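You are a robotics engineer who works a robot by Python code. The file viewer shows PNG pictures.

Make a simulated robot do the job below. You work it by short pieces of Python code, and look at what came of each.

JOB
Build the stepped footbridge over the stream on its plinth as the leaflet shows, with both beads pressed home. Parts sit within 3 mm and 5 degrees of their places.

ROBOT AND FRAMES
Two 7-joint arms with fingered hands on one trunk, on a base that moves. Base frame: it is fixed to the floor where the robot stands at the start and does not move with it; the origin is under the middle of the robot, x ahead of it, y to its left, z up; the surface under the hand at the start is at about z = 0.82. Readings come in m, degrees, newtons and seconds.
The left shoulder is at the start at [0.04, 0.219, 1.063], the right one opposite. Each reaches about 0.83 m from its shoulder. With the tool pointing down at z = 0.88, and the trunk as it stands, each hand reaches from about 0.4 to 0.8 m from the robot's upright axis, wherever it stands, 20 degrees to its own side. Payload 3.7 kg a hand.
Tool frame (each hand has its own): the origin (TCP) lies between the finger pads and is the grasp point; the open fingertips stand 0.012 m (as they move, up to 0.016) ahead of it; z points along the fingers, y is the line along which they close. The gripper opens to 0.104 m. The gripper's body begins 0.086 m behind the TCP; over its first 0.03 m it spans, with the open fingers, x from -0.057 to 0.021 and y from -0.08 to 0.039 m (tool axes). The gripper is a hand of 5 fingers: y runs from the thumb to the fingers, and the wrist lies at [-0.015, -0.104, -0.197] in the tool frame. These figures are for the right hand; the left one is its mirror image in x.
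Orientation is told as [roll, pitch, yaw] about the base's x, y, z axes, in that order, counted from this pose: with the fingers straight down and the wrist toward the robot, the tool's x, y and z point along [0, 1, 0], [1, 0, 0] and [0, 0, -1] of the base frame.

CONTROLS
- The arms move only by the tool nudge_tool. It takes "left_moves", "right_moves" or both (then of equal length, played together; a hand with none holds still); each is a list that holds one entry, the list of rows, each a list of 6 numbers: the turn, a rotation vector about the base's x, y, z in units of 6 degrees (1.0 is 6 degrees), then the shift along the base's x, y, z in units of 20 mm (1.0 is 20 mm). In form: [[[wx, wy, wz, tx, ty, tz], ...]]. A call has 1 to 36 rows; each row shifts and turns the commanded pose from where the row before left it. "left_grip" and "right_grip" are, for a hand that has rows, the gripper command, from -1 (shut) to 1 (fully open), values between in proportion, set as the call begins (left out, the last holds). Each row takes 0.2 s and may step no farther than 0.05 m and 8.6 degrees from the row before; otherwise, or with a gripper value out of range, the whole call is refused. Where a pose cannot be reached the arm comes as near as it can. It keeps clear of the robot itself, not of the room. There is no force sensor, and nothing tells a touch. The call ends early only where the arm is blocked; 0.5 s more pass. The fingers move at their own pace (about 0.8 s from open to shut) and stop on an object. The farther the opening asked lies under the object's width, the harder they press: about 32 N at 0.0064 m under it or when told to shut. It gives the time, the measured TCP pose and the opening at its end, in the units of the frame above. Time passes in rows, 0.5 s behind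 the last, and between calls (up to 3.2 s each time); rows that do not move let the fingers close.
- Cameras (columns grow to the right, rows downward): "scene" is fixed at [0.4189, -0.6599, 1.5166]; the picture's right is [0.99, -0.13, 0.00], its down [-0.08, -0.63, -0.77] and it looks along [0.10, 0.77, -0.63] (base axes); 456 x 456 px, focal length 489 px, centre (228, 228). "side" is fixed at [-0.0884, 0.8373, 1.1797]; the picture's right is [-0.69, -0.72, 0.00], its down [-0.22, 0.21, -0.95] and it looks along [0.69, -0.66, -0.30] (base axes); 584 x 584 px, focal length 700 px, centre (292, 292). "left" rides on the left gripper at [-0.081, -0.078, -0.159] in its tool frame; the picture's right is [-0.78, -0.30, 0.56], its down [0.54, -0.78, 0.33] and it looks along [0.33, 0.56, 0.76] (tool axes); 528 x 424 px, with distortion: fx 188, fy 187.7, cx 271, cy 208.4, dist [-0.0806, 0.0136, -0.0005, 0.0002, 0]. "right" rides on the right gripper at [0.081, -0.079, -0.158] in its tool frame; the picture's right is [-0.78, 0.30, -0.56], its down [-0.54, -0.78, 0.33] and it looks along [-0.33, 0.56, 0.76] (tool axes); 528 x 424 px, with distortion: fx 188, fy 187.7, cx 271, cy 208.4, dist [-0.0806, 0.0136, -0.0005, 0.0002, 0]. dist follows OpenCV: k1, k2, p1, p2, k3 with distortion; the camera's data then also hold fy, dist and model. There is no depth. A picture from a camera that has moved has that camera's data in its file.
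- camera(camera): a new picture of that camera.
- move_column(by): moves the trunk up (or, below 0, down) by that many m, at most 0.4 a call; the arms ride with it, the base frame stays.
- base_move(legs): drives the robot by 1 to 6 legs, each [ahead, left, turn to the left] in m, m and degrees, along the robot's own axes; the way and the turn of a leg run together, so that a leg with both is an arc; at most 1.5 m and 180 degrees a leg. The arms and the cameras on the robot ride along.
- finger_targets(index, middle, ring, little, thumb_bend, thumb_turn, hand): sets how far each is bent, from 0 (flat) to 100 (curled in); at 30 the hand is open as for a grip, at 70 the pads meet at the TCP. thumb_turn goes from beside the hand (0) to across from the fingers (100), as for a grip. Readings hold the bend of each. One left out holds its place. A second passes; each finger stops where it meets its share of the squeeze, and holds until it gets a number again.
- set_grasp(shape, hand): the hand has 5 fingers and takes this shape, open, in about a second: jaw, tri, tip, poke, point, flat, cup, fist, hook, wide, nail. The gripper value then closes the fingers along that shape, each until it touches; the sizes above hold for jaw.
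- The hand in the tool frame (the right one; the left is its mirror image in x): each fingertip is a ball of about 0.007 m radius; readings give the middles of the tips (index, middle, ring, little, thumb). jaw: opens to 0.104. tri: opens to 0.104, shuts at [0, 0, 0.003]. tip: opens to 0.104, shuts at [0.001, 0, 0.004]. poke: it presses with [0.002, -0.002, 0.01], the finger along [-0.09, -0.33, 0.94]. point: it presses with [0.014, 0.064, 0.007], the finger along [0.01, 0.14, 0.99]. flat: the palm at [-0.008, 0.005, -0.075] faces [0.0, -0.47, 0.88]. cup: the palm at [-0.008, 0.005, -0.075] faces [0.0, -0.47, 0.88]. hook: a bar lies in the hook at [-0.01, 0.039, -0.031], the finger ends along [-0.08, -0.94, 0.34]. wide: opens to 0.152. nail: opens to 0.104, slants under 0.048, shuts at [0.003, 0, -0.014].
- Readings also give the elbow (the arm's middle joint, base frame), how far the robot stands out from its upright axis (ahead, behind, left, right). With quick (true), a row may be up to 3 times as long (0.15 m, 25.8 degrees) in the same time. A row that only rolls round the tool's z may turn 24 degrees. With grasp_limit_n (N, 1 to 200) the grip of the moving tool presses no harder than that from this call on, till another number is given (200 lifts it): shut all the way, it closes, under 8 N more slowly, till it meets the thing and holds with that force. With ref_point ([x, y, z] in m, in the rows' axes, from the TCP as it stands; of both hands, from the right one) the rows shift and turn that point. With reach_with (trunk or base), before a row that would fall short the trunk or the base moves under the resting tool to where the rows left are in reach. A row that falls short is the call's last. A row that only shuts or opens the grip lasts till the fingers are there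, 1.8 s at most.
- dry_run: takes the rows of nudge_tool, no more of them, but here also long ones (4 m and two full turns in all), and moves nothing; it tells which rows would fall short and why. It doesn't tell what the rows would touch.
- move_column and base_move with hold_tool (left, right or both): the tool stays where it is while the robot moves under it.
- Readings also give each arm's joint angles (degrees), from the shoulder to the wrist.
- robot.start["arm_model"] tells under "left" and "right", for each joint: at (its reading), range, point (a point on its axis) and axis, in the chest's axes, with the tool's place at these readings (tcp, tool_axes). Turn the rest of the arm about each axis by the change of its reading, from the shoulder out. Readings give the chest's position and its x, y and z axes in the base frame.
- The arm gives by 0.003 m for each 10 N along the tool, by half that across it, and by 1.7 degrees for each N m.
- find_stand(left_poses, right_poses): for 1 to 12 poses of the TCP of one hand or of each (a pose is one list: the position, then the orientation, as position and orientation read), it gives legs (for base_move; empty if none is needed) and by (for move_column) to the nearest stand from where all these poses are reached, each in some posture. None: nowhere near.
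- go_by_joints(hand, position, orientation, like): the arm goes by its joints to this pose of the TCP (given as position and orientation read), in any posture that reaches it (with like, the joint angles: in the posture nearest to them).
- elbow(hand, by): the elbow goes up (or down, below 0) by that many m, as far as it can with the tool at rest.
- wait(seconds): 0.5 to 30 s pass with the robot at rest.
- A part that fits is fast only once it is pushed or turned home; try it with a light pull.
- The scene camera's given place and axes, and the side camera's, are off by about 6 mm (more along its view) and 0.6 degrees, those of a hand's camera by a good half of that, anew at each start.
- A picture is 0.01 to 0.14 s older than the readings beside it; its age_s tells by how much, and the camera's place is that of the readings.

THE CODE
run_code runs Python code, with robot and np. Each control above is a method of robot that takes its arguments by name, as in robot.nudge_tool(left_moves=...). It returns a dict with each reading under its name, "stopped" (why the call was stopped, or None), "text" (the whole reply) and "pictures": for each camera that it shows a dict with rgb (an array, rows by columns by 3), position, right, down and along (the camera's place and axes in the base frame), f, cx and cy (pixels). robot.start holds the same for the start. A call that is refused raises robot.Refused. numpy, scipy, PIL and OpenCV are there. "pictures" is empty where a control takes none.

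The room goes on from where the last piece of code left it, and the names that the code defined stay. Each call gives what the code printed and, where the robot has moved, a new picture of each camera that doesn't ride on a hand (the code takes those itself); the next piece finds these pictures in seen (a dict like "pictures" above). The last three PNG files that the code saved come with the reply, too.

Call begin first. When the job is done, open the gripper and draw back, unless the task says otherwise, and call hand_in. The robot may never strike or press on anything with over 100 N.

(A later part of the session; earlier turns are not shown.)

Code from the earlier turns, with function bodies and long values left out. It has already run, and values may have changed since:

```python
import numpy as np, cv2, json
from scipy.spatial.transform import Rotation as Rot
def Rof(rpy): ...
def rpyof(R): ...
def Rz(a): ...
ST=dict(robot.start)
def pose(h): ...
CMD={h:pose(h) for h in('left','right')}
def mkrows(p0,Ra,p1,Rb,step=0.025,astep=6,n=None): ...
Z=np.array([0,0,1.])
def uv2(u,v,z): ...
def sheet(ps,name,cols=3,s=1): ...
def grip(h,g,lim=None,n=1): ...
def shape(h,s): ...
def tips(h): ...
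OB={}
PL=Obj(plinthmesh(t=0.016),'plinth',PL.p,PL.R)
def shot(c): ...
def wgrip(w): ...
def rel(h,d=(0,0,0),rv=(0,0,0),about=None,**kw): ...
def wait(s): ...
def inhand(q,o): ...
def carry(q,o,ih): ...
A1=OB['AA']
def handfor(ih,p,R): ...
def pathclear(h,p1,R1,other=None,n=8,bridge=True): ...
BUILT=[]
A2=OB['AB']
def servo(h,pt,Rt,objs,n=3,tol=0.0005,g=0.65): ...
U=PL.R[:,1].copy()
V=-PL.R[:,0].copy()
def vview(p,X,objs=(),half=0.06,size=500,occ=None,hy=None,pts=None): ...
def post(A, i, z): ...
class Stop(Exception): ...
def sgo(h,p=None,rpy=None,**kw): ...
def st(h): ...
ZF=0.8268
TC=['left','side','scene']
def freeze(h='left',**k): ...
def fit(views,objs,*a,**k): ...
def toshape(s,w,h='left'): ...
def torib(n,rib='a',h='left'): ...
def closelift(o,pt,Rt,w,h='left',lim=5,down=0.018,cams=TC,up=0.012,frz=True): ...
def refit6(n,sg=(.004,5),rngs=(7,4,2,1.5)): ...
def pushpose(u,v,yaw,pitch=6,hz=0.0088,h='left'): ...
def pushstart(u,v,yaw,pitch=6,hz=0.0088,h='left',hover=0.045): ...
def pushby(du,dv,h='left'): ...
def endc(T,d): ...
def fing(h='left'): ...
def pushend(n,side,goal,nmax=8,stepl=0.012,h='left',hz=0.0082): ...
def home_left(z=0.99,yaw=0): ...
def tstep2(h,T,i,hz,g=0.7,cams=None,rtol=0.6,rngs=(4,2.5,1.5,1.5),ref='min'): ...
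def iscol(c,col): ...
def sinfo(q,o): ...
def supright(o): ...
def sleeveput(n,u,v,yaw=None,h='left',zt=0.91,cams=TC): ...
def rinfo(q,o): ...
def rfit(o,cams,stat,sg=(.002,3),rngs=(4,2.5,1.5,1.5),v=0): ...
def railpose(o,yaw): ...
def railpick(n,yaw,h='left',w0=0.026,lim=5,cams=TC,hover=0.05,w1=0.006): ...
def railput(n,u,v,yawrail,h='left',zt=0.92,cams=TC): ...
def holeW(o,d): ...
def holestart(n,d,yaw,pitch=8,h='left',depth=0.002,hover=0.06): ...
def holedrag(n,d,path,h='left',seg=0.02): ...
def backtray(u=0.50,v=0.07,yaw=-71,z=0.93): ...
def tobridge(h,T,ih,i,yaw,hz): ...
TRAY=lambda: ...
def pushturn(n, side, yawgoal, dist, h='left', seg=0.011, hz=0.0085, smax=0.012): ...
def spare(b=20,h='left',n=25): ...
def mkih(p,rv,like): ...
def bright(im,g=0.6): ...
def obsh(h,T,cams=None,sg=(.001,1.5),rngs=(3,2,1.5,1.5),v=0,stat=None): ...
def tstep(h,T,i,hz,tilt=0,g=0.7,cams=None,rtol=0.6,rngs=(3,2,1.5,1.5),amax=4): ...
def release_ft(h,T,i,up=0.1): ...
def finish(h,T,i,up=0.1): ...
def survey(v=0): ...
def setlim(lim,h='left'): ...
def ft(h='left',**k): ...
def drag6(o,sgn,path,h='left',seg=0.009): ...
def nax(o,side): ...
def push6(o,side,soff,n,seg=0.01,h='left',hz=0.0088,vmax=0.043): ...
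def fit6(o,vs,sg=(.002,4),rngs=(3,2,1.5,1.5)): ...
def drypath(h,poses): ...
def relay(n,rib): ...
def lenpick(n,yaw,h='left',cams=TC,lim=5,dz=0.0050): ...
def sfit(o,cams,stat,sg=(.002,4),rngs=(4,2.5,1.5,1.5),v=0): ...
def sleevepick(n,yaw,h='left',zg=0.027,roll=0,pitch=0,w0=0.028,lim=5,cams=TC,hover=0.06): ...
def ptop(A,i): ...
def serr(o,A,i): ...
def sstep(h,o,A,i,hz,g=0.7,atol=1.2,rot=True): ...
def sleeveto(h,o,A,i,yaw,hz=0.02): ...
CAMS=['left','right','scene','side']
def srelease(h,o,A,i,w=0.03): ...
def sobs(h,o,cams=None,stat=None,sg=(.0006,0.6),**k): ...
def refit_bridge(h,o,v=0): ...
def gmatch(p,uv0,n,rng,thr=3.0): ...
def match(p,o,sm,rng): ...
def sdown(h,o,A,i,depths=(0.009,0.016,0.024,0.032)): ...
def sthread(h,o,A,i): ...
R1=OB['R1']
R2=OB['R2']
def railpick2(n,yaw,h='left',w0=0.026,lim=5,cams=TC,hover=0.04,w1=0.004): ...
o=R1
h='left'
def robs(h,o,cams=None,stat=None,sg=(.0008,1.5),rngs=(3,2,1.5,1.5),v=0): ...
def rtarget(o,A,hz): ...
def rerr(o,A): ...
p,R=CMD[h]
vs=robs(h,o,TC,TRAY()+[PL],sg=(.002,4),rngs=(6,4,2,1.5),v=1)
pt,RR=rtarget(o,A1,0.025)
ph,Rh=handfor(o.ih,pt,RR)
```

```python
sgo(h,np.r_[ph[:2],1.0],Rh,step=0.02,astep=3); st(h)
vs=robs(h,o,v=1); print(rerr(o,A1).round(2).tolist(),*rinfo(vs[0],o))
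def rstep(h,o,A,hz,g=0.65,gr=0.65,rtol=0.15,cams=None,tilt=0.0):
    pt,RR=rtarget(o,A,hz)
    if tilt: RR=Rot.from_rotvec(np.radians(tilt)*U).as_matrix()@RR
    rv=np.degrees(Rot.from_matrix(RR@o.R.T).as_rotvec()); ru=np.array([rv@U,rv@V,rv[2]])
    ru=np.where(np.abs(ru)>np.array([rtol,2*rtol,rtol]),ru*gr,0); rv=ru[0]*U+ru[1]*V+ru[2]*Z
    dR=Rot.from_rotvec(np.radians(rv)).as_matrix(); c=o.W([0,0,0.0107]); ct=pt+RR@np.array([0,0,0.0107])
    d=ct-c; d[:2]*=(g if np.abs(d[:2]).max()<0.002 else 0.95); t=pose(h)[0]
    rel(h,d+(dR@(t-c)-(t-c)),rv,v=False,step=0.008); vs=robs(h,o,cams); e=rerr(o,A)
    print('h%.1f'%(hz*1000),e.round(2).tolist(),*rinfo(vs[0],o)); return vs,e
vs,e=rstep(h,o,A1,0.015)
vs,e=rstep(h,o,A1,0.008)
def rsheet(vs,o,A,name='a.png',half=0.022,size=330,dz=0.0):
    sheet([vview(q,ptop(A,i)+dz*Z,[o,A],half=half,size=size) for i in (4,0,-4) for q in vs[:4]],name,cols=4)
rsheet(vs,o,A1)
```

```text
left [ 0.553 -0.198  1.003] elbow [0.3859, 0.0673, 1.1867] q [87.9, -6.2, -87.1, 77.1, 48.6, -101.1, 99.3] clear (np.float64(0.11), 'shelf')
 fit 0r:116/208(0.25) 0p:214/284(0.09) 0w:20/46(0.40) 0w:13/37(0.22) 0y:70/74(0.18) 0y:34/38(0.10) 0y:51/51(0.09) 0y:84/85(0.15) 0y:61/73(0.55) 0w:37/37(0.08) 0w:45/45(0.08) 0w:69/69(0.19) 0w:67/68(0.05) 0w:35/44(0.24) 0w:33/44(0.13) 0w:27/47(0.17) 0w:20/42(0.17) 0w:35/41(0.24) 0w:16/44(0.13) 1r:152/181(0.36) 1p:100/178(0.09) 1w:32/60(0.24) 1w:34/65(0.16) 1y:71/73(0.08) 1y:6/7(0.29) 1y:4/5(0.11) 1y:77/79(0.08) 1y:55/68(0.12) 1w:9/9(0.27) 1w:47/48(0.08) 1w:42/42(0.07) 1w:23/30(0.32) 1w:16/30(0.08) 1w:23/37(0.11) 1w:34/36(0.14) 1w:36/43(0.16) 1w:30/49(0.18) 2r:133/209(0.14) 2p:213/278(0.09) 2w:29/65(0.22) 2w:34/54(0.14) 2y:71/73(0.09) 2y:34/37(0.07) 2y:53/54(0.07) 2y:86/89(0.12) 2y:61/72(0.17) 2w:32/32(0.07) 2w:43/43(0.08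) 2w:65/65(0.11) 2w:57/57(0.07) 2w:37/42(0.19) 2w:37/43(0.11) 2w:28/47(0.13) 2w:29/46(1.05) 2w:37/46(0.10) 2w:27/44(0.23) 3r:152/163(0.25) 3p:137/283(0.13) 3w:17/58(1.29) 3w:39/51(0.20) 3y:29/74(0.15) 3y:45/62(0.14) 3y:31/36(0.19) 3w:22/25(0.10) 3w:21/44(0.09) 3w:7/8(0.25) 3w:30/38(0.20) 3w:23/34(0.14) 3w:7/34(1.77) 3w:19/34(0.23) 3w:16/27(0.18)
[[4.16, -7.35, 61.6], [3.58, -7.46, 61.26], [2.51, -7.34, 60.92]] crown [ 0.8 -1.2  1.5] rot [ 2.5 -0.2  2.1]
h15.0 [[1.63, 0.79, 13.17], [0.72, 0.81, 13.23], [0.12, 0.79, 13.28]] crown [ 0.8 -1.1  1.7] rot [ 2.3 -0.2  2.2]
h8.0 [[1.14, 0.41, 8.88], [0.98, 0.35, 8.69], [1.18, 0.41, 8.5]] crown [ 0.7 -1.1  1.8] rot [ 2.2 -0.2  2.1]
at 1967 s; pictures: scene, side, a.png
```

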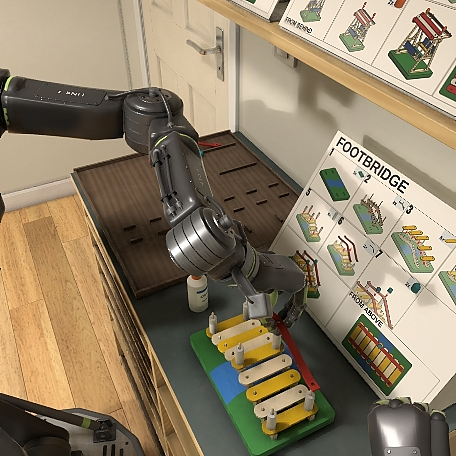

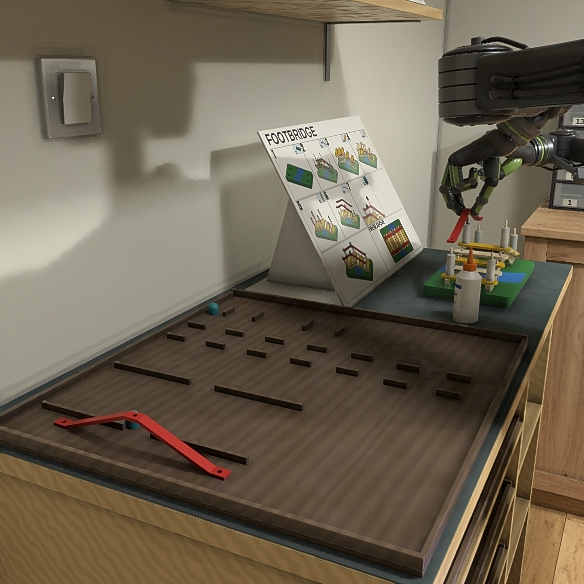

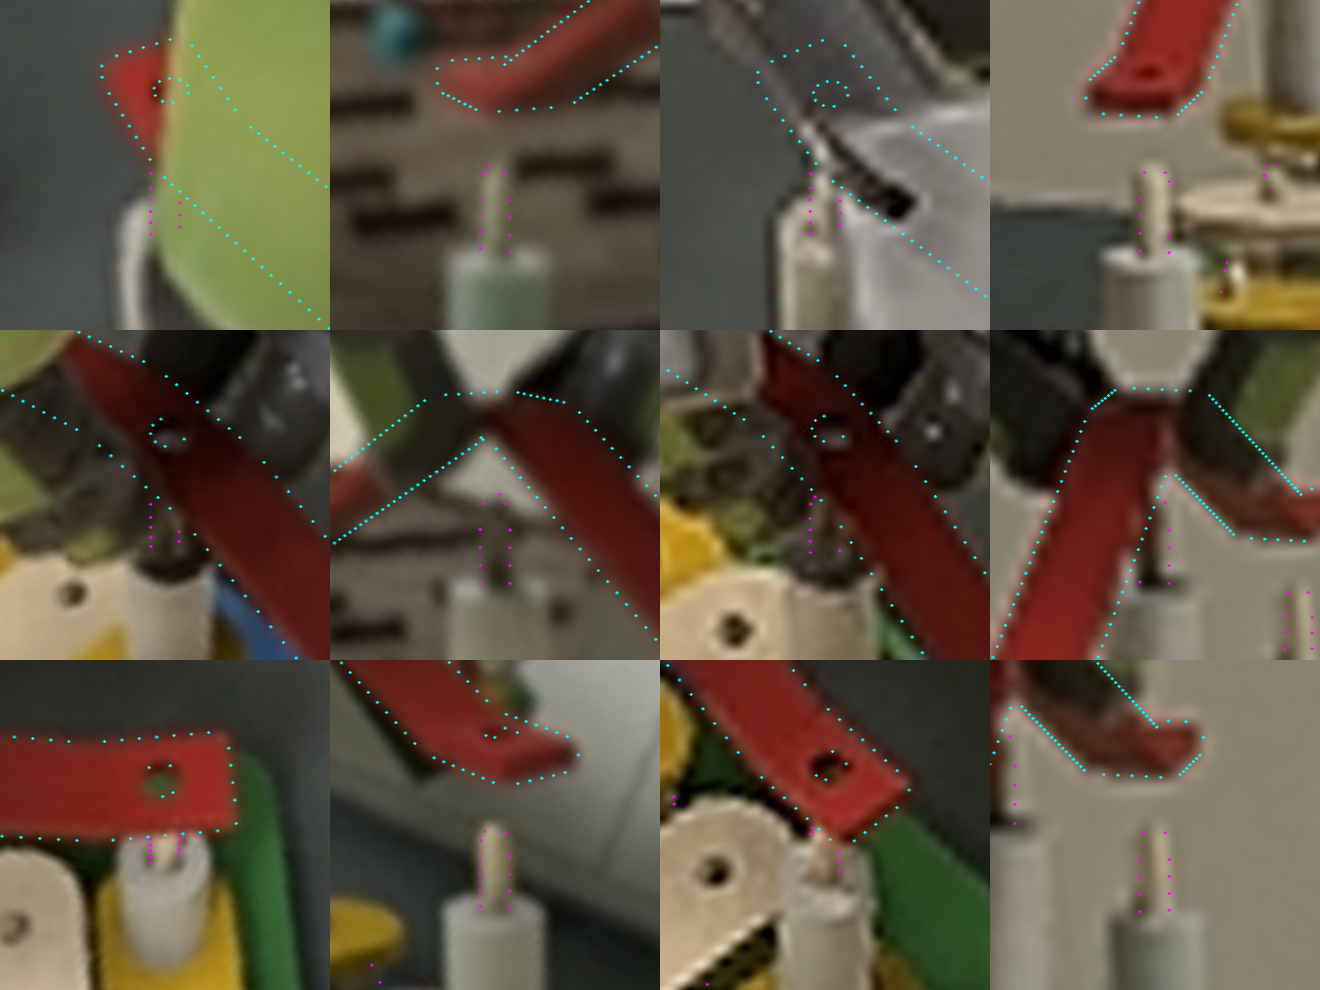

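```python
def ralign(h,o,A,hz=0.0025,n=12,tol=0.5):
    for k in range(n):
        vs,e=rstep(h,o,A,hz,g=0.6,gr=0.6)
        if np.linalg.norm(e[:,:2],axis=1).max()<tol and e[:,2].min()>0.3: return vs,e,True
    return vs,e,False
vs,e,ok=ralign(h,o,A1); print(ok)
rsheet(vs,o,A1,half=0.016)
```

```text
h2.5 [[-0.35, -0.06, 2.04], [-0.29, -0.15, 1.78], [0.03, -0.06, 1.52]] crown [ 0.8 -1.   1.9] rot [ 2.3 -0.2  2.1]
True
at 1967 s; pictures: scene, side, a.png
```

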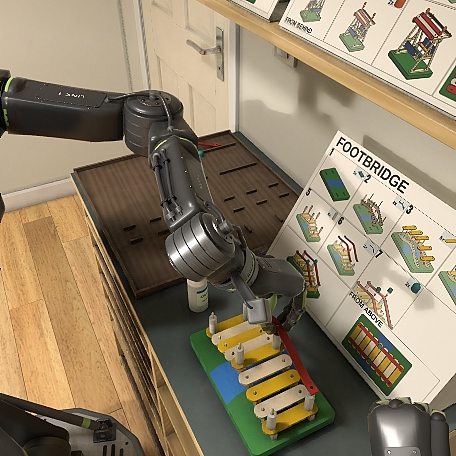

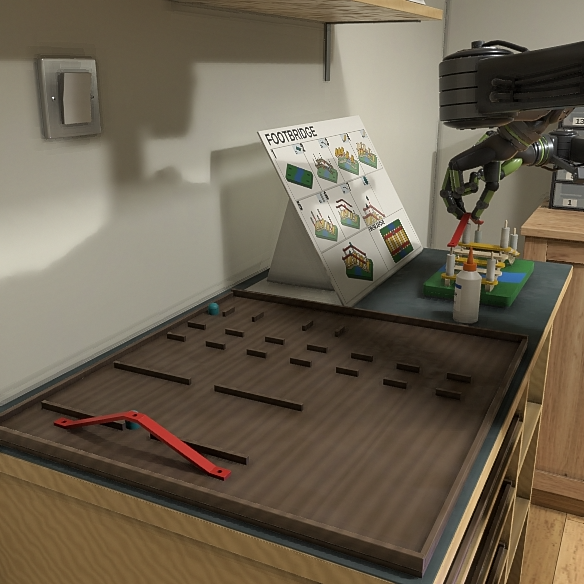

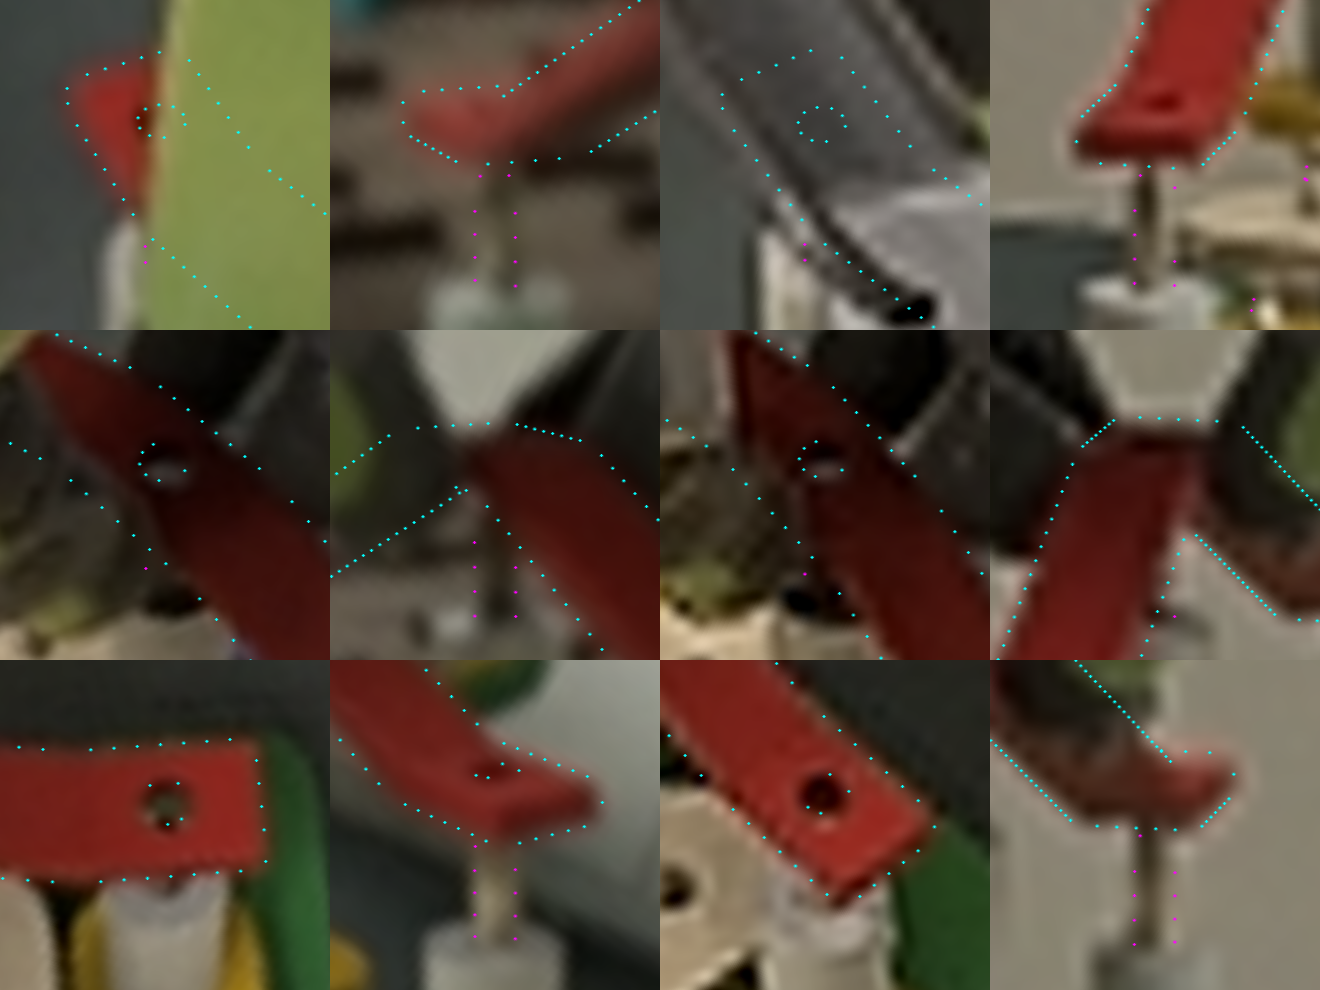

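```python
vs,e=rstep(h,o,A1,-0.0028,g=0.5,rtol=5)
print(ST['left_gripper_width'],(tips(h)[[0,1,4]]*1000).round(1).tolist())
rsheet(vs,o,A1,half=0.016)
```

```text
h-2.8 [[0.03, -0.14, -1.74], [0.29, -0.27, -2.12], [0.53, -0.14, -2.5]] crown [ 0.6 -1.   1.8] rot [ 2.5 -0.2  2.1]
0.0095 [[-8.1, 10.8, 4.3], [8.9, 11.9, 3.5], [0.2, -12.4, 3.3]]
at 1968 s; pictures: scene, side, a.png
```

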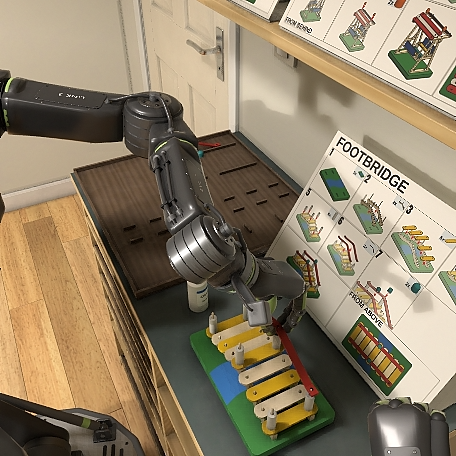

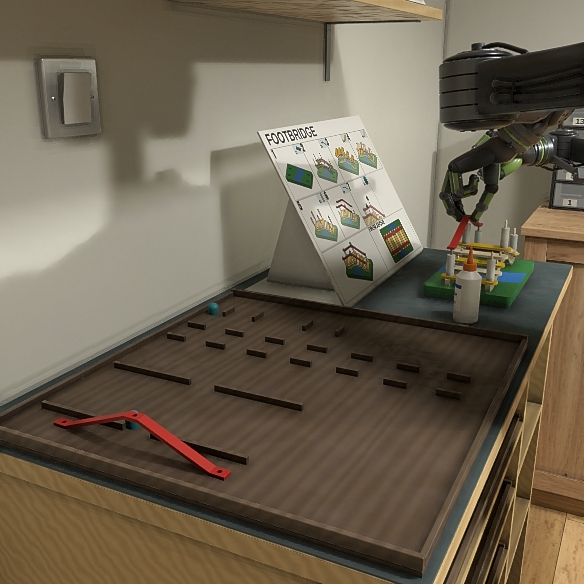

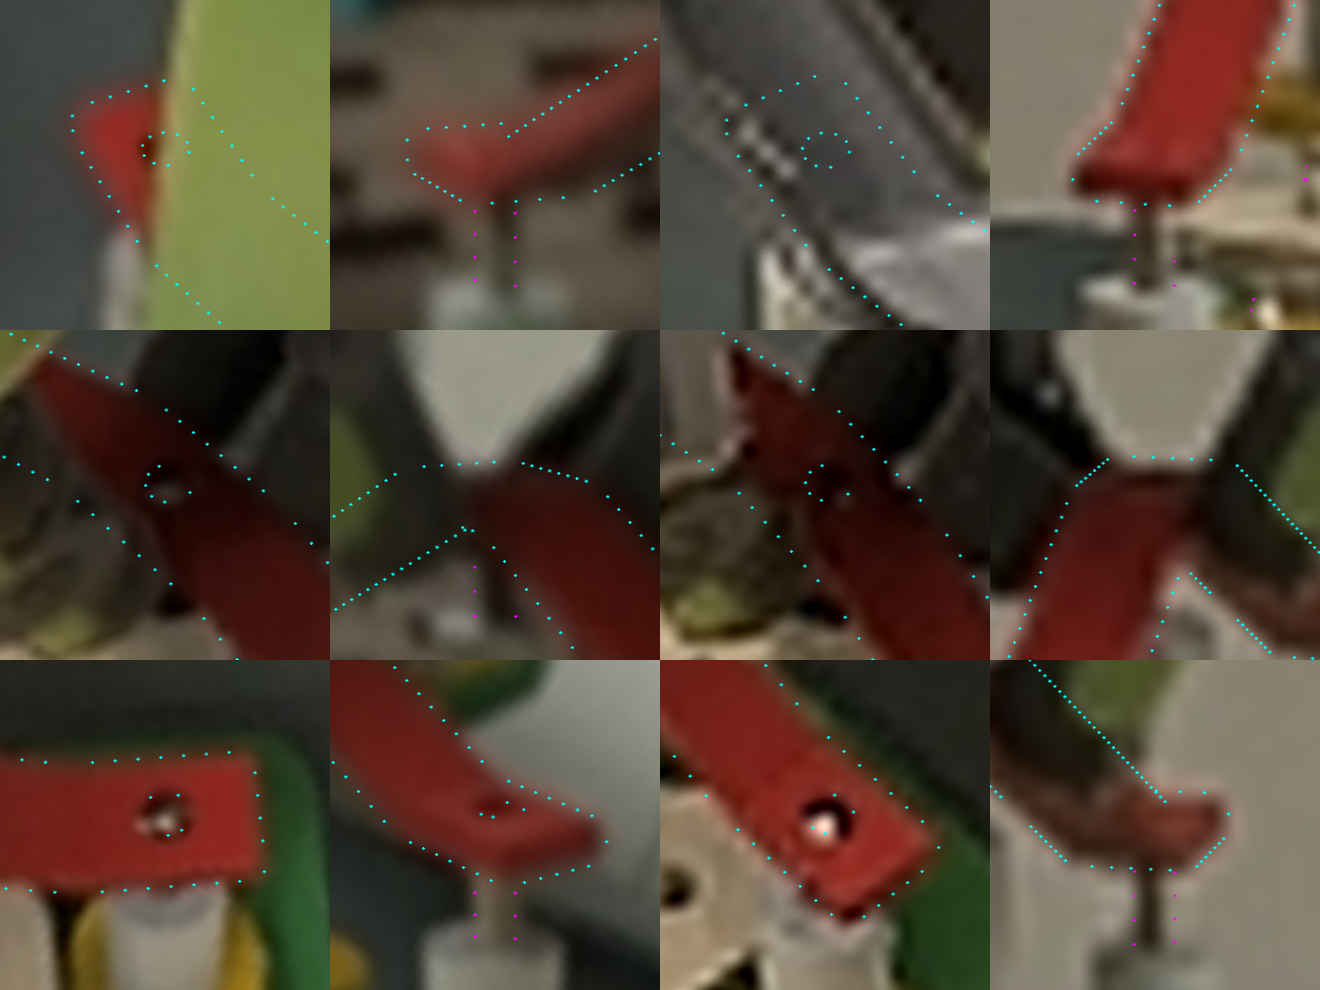

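```python
vs,e=rstep(h,o,A1,-0.006,g=0.5,gr=0.5,rtol=0.2)
if e[:,2].max()<-3.5: vs,e=rstep(h,o,A1,-0.0095,g=0.5,gr=0.5,rtol=0.2)
print(ST['left_gripper_width'],(tips(h)[[0,1,4]]*1000).round(1).tolist())
rsheet(vs,o,A1,half=0.018,dz=-0.005)
```

```text
h-6.0 [[-0.06, -0.37, -7.34], [0.09, -0.29, -7.12], [-0.16, -0.37, -6.9]] crown [ 0.6 -0.7  2.2] rot [ 2.6 -0.1  2.2]
h-9.5 [[-0.2, -0.32, -9.66], [-0.32, -0.1, -8.99], [-0.42, -0.32, -8.32]] crown [ 0.6 -0.7  2.2] rot [ 2.2 -0.4  2.3]
0.0095 [[-8.1, 10.8, 4.3], [8.9, 11.9, 3.5], [0.2, -12.4, 3.3]]
at 1969 s; pictures: scene, side, a.png
```

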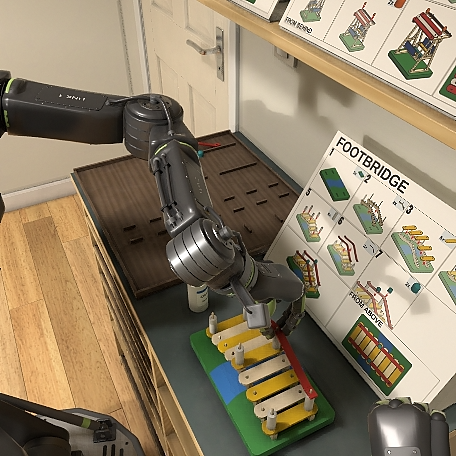

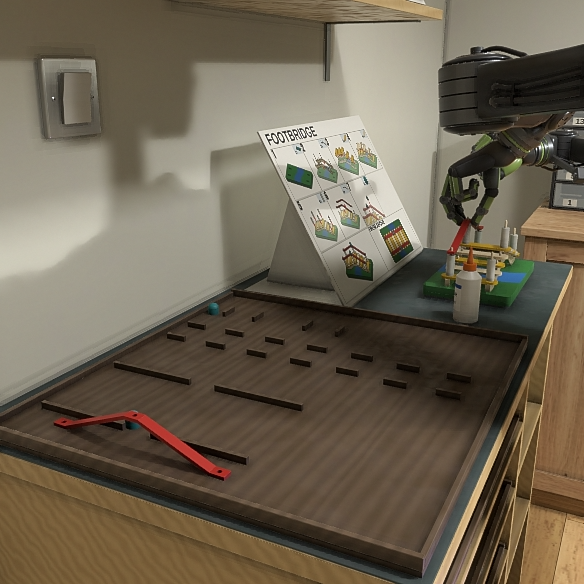

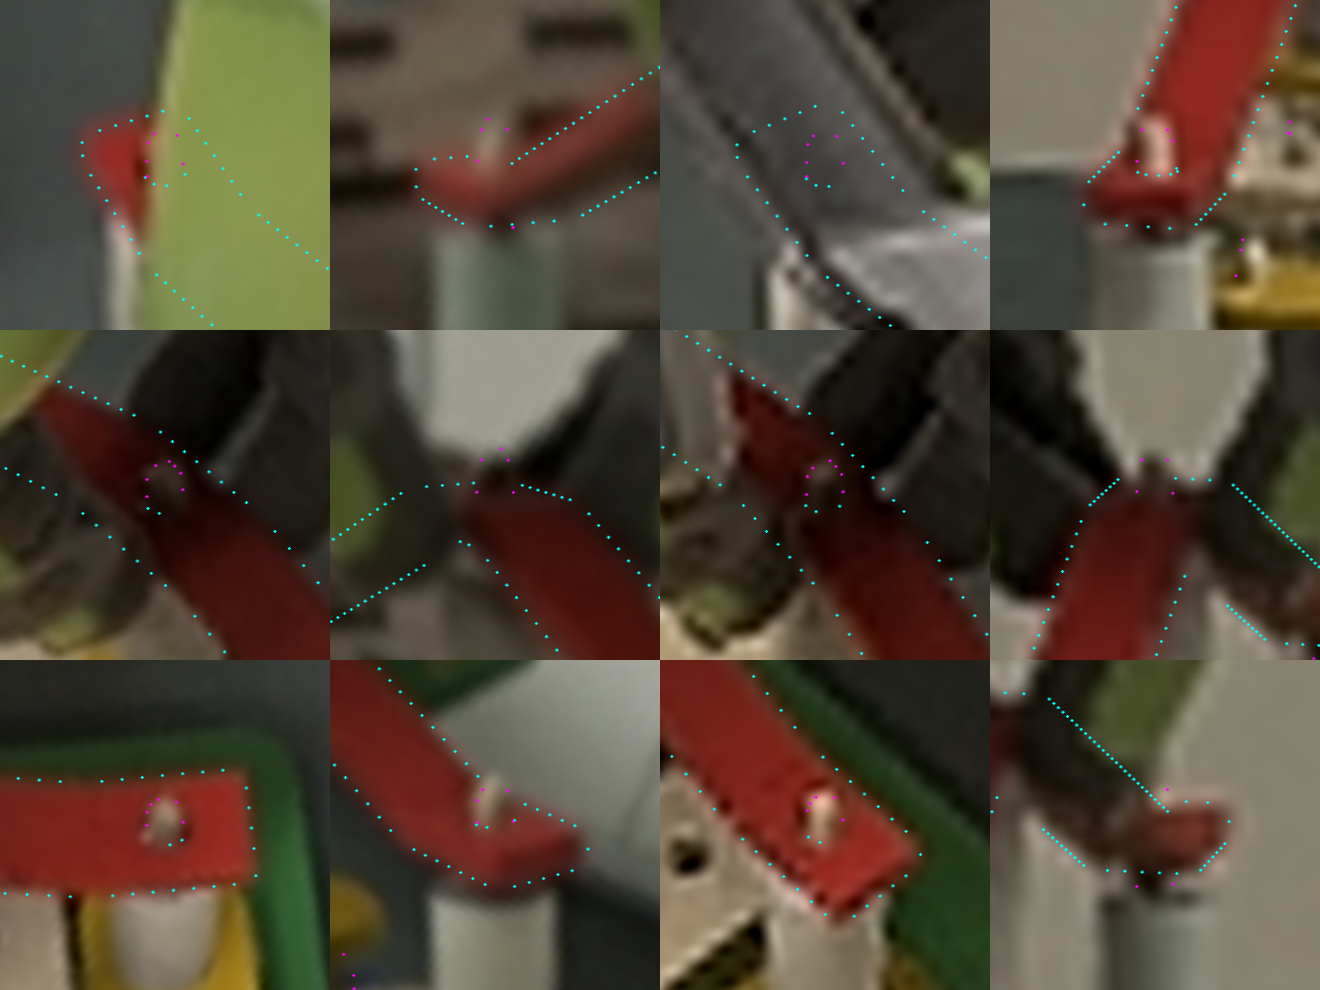

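```python
grip(h,wgrip(0.024),lim=200); wait(0.5); print(ST['left_gripper_width'],(tips(h)*1000).round(1).tolist())
rel(h,(0,0,0.015),step=0.007,v=False); rel(h,(0,0,0.99-CMD[h][0][2]),step=0.015,v=False)
o.p,o.R=rtarget(o,A1,-0.0126); o.R=o.R.copy()
vs=rfit(o,CAMS,[PL]+BUILT,sg=(.002,1.5)); print(rerr(o,A1).round(2).tolist())
rsheet(vs,o,A1,half=0.018,dz=-0.008)
```

```text
0.0245 [[-9.0, 18.8, 3.7], [7.2, 19.2, 4.2], [24.9, -6.8, -55.5], [37.0, -8.3, -62.4], [1.0, -20.1, 2.6]]
[[0.98, -0.61, -12.64], [0.25, -0.56, -12.51], [-0.15, -0.61, -12.37]]
at 1973 s; pictures: scene, side, a.png
```

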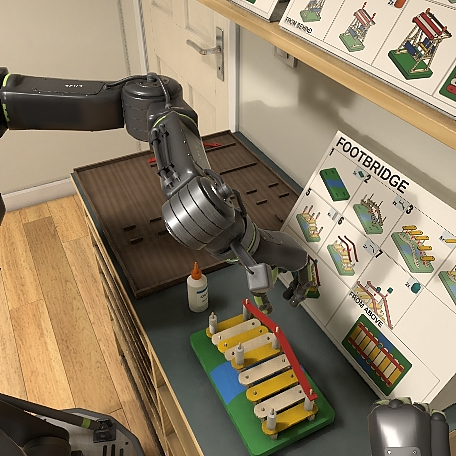

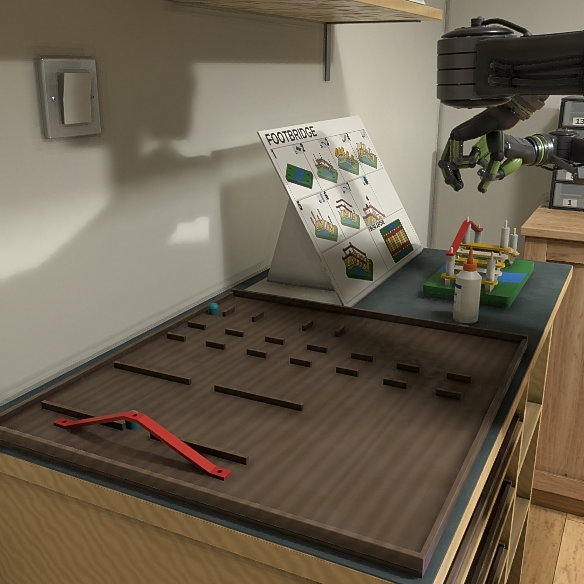

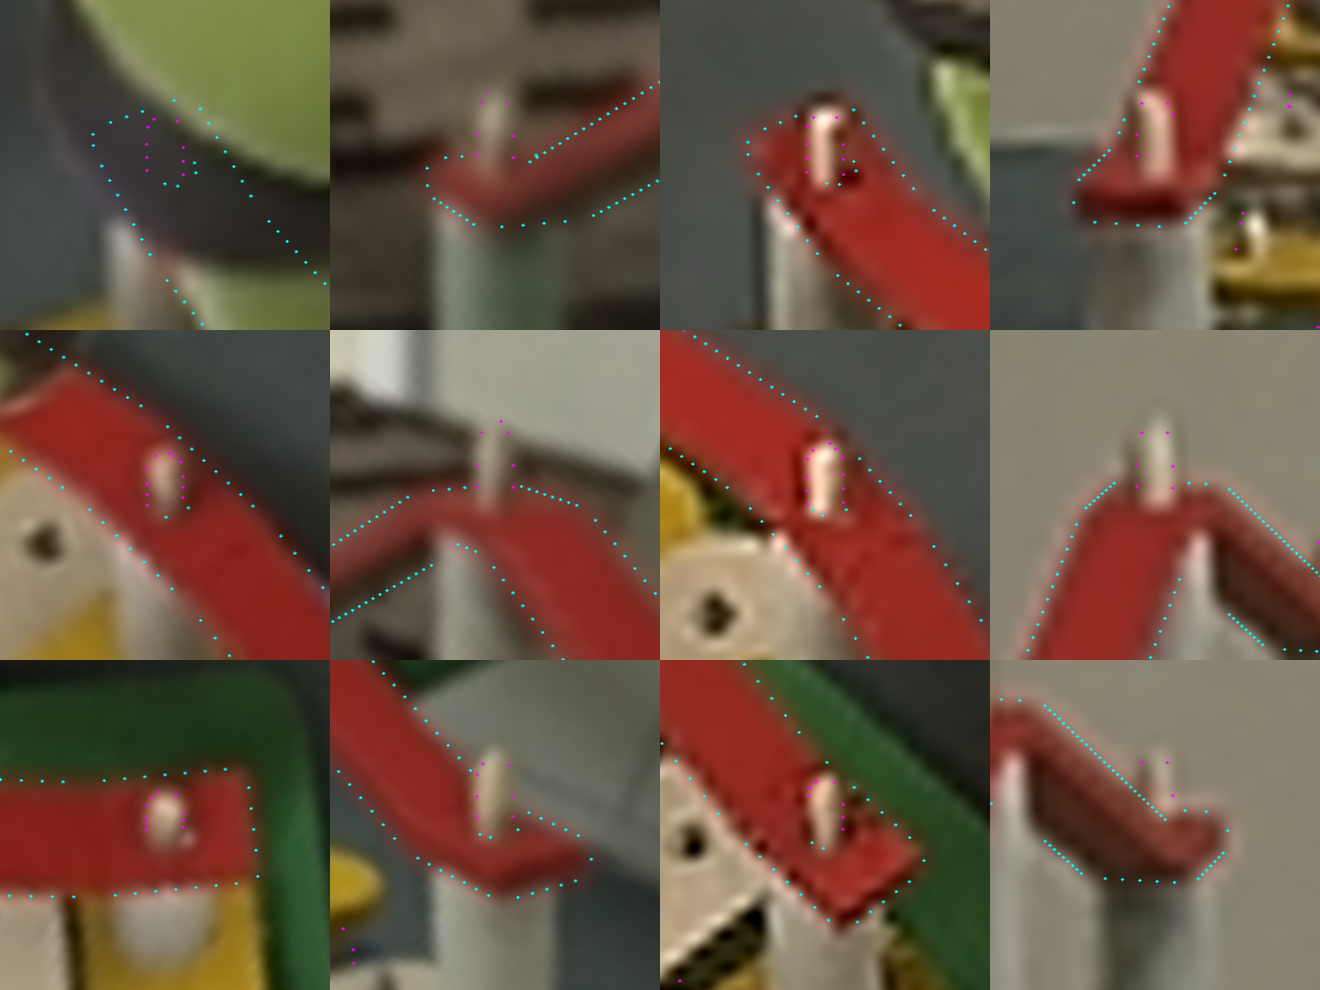

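```python
BUILT.append(R1); o=R2
sgo('left',uv2(0.49,0.03,0.99),(0,0,10)); sgo('left',uv2(0.55,0.28,0.95),(0,0,30)); st(h)
pt,Rt=railpose(o,109); print(rpyof(Rt))
print(robot.dry_run(left_moves=[mkrows(*CMD[h],pt+0.06*Z,Rt,0.04,8)])['text'])
print(pathclear(h,pt+0.06*Z,Rt))
print(robot.start['arm_model']['left'])
```

```text
left [0.432 0.442 0.951] elbow [0.042, 0.4333, 1.1973] q [77.5, 98.9, -86.4, 109.1, 60.6, -54.9, 51.3] clear (np.float64(0.071), 'tray')
[  0.    0.  107.8]
every row is in reach
left fingertips at the last pose, as now bent (base frame): [[0.453, 0.544, 0.922], [0.437, 0.539, 0.922], [0.428, 0.509, 0.981], [0.418, 0.505, 0.988], [0.455, 0.504, 0.923]]
(np.float64(0.04380054554619553), 'tray')
{'at': [20.78, 112.8, 16.83, 105.95, 110.89, -83.53, 21.29], 'range': [[-66.0, 170.0], [-23.0, 147.0], [-147.0, 147.0], [2.0, 144.0], [-164.0, 164.0], [-115.0, 115.0], [-172.0, 172.0]], 'point': [[0.0393, 0.1487, 0.0009], [0.0393, 0.2172, 0.001], [0.0262, 0.3048, 0.0357], [0.0116, 0.5071, 0.1283], [0.089, 0.4903, 0.1822], [0.2496, 0.4182, 0.2752], [0.2827, 0.4183, 0.2313]], 'axis': [[0.0, -1.0, -0.0018], [0.9347, -0.0007, 0.3554], [0.1377, -0.9212, -0.364], [0.5843, 0.3723, -0.7211], [-0.8069, 0.362, -0.4668], [-0.2899, -0.9312, -0.2211], [-0.6023, -0.002, 0.7982]], 'slides': [False, False, False, False, False, False, False], 'tcp': [0.3542, 0.4037, 0.078], 'tool_axes': [[0.0002, 1.0, 0.0026], [1.0, -0.0002, 0.0007], [0.0007, 0.0026, -1.0]]}
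at 1979 s; pictures: scene, side
```

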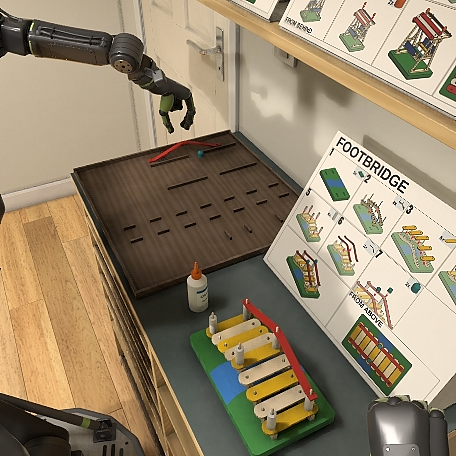

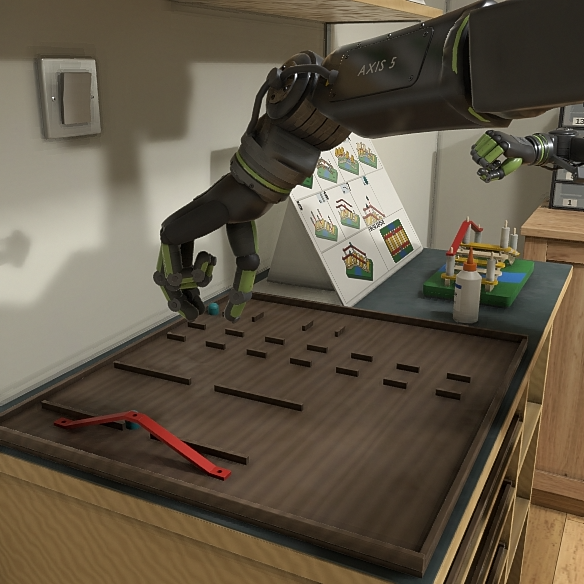

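```python
sgo(h,pt+0.06*Z,Rt,astep=5); st(h)
vs=railpick2('R2',109); o=R2
sheet([vview(q,o.W([0,0,0.03]),[o],half=0.06,size=500,occ=[]) for q in vs[:3]],'a.png',cols=3)
```

```text
left [0.45  0.524 0.926] elbow [0.1728, 0.419, 1.1766] q [78.7, 74.4, -88.6, 78.2, 55.0, -94.5, 112.9] clear (np.float64(0.046), 'tray')
left [0.45  0.523 0.905] elbow [0.1767, 0.4204, 1.1684] q [76.3, 73.5, -89.0, 77.3, 54.9, -92.2, 114.5] clear (np.float64(0.025), 'tray')
  servo 1 err mm [ 0.41 -0.1   0.48] deg [ 0.39 -0.2   0.35] sd [0.29 0.28 0.6 ]
  servo 1 err mm [-0.35  0.23 -0.3 ] deg [ 0.35 -0.16  0.31] sd [0.21 0.22 0.44]
  w 0.0085 [[-9.7, 12.2, 4.2], [9.0, 13.0, 4.1], [0.2, -10.2, 3.5]]
   crown [ 0.1 -0.1  2.4] rot [ 1.5 -0.4  1.3]
at 1994 s; pictures: scene, side, a.png
```

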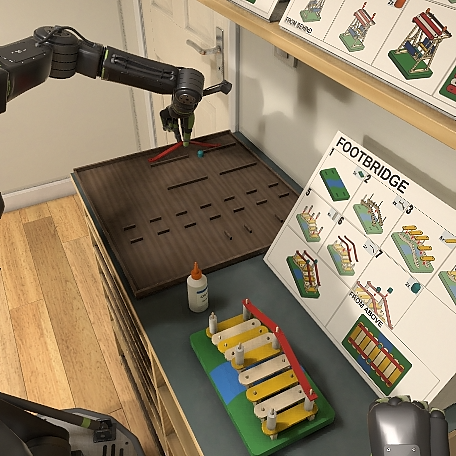

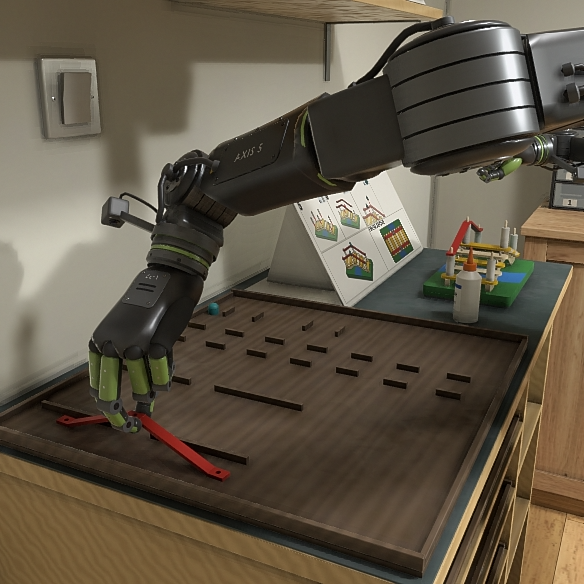

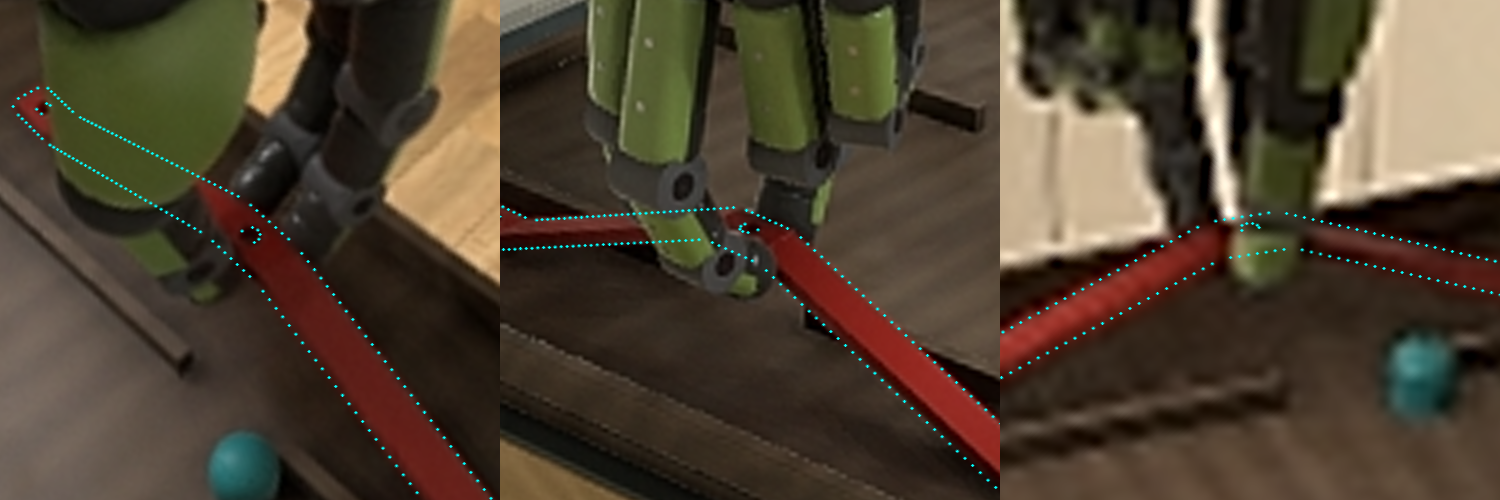

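```python
BV=list(vs)
rel(h,(0,0,0.008),step=0.004,v=False); freeze()
def robs0(h,o,cams=TC,sg=(.002,4),rngs=(6,4,2,1.5),v=1):
    vs=[shot(c) for c in cams]; vs[0]['sig']=(0.0015,0.25); carry(vs[0],o,o.ih)
    fit(vs,[o],{o:[sg[0]]*3+[sg[1]]*3},v=v,rngs=rngs); o.ih=inhand(vs[0],o); return vs
vs=robs0(h,o); print(*rinfo(vs[0],o),ST['left_gripper_width'],(tips(h)[[0,1,4]]*1000).round(1).tolist(),'z',(o.p[2]-ZF)*1000)
rel(h,(0,0,0.04),step=0.008,v=False)
vs=robs0(h,o); print(*rinfo(vs[0],o),ST['left_gripper_width'],(tips(h)[[0,1,4]]*1000).round(1).tolist(),'z',(o.p[2]-ZF)*1000)
BV+=list(vs)
sheet([vview(q,o.W([0,0,0.02]),[o],half=0.12,size=600,occ=[]) for q in vs[:3]],'a.png',cols=3)
p,R=CMD[h]
way=[(uv2(0.55,0.25,0.93),Rof([0,0,70])),(uv2(0.51,0.12,0.95),Rof([0,0,19])),(uv2(0.49,0.02,1.0),Rof([0,0,19]))]
print(drypath(h,way))
for A in (A2,):
    pt,RR=rtarget(o,A,0.025)
    print(drypath(h,way+[(np.r_[pt[:2],1.0],Rof([0,0,21])),(np.r_[pt[:2],0.925],Rof([0,-2,21]))]))
```

```text
fit 0r:137/208(0.10) 1r:150/209(0.23) 2r:149/209(0.23)
crown [-0.  -0.2  2.3] rot [ 1.5 -1.5  1.2] 0.0093 [[-9.7, 12.2, 4.2], [9.0, 13.0, 4.1], [0.2, -10.2, 3.5]] z 8.966599362409177
 fit 0r:118/208(0.18) 1r:154/209(0.22) 2r:136/209(0.14)
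crown [-0.  -0.1  2.2] rot [ 1.6 -1.4  1.2] 0.0093 [[-9.7, 12.2, 4.2], [9.0, 13.0, 4.1], [0.2, -10.2, 3.5]] z 49.91609826119981
every row is in reach
every row is in reach
at 1997 s; pictures: scene, side, a.png
```

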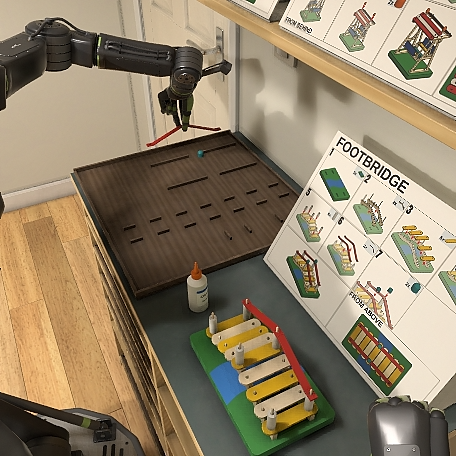

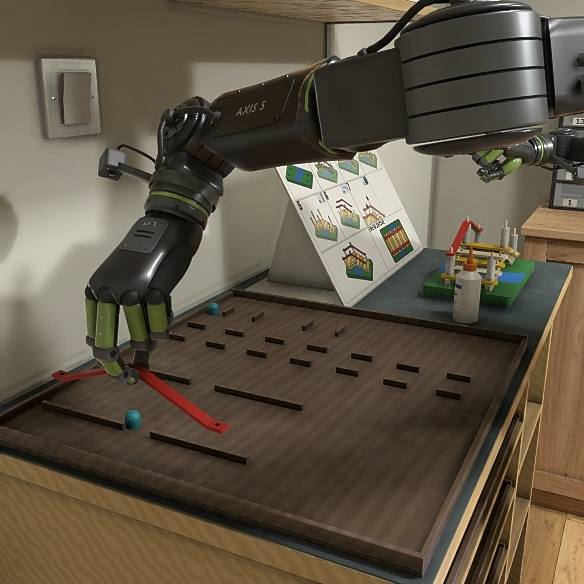

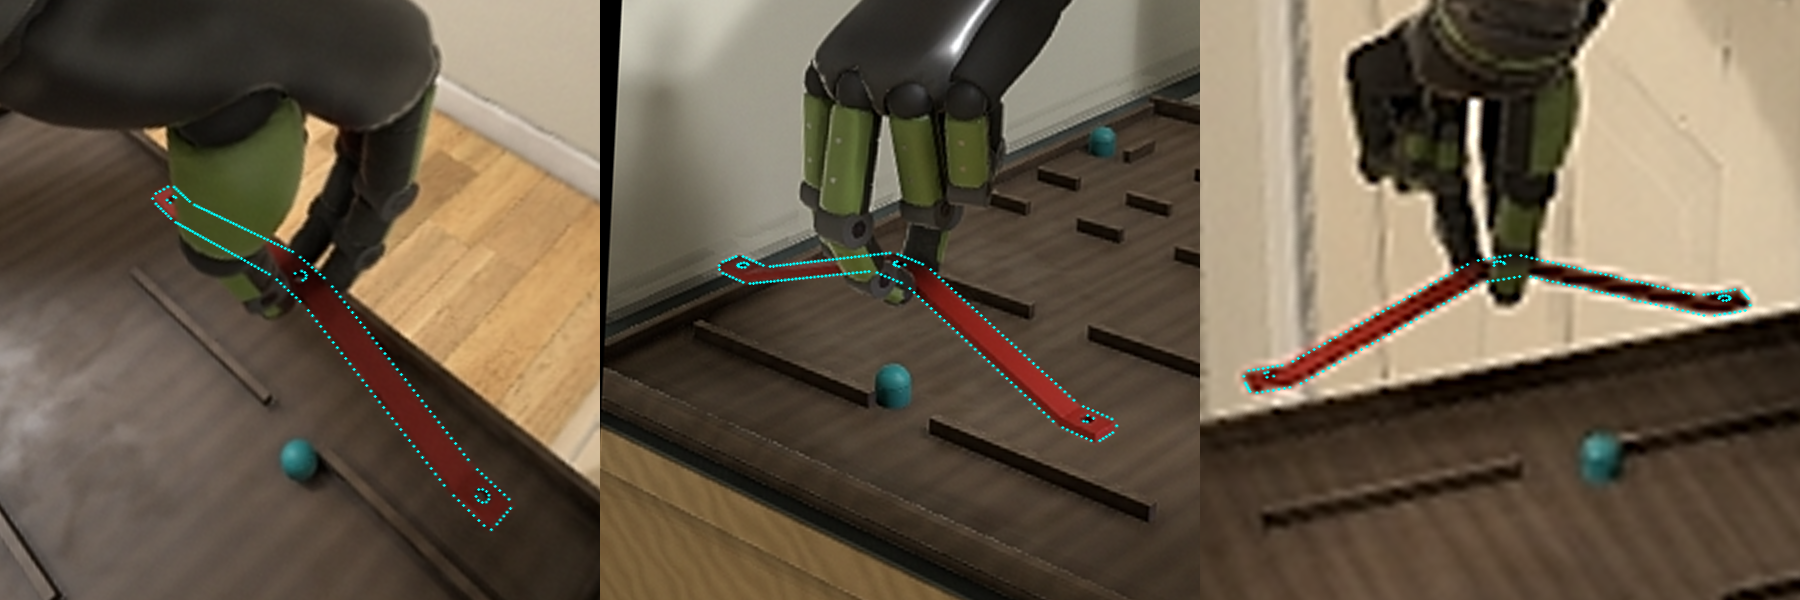

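```python
for p_,R_ in way:
    c=pathclear(h,p_,R_); print(c)
    if c[0]<0.015: raise Stop('path')
    sgo(h,p_,R_,step=0.02,astep=3)
st(h)
vs=robs(h,o,TC,[PL]+BUILT,sg=(.002,4),rngs=(6,4,2,1.5)); print(*rinfo(vs[0],o),ST['left_gripper_width'])
pt,RR=rtarget(o,A2,0.025); ph,Rh=handfor(o.ih,pt,RR); print(ph,rpyof(Rh))
w1=uv2(0.45,-0.30,1.0); w2=np.r_[ph[:2],1.0]
print(pathclear(h,w1,Rh),drypath(h,[(w1,Rh),(w2,Rh),(ph-0.04*Z,Rh)]))
sgo(h,w1,Rh,step=0.02,astep=3); sgo(h,w2,Rh,step=0.02); st(h)
vs=robs(h,o); print(rerr(o,A2).round(2).tolist(),*rinfo(vs[0],o))
vs,e=rstep(h,o,A2,0.015)
vs,e=rstep(h,o,A2,0.008)
rsheet(vs,o,A2)
```

```text
(np.float64(0.031632345476241414), 'tray')
(np.float64(0.05250000000000002), 'tray')
(np.float64(0.07624999999999996), 'tray')
left [0.461 0.176 1.003] elbow [0.2036, 0.4074, 1.183] q [84.3, 69.0, -81.3, 132.2, 54.3, -88.3, 80.8] clear (np.float64(0.115), 'shelf')
crown [-0.  -0.4  2.4] rot [ 0.9 -1.6  1.4] 0.0092
[ 0.4888 -0.2134  0.9665] [ 1.5684 -1.2852 20.6149]
(np.float64(0.04035010314837442), 'bridge') every row is in reach
left [ 0.494 -0.217  1.002] elbow [0.3822, 0.051, 1.2073] q [93.1, -9.1, -91.8, 84.4, 58.2, -104.0, 109.3] clear (np.float64(0.113), 'shelf')
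[[4.8, -6.12, 61.75], [4.59, -6.38, 60.96], [3.64, -6.11, 60.18]] crown [-0.1 -0.1  2. ] rot [ 1.5 -1.4  1.4]
h15.0 [[1.53, 0.67, 16.24], [0.46, 0.54, 15.83], [0.09, 0.67, 15.43]] crown [-0.2 -0.3  2.3] rot [ 0.6 -1.3  1.4]
h8.0 [[0.2, 0.19, 6.55], [0.17, 0.27, 6.77], [0.43, 0.19, 7.0]] crown [-0.2 -0.4  2.3] rot [ 0.6 -1.3  1.4]
at 2014 s; pictures: scene, side, a.png
```

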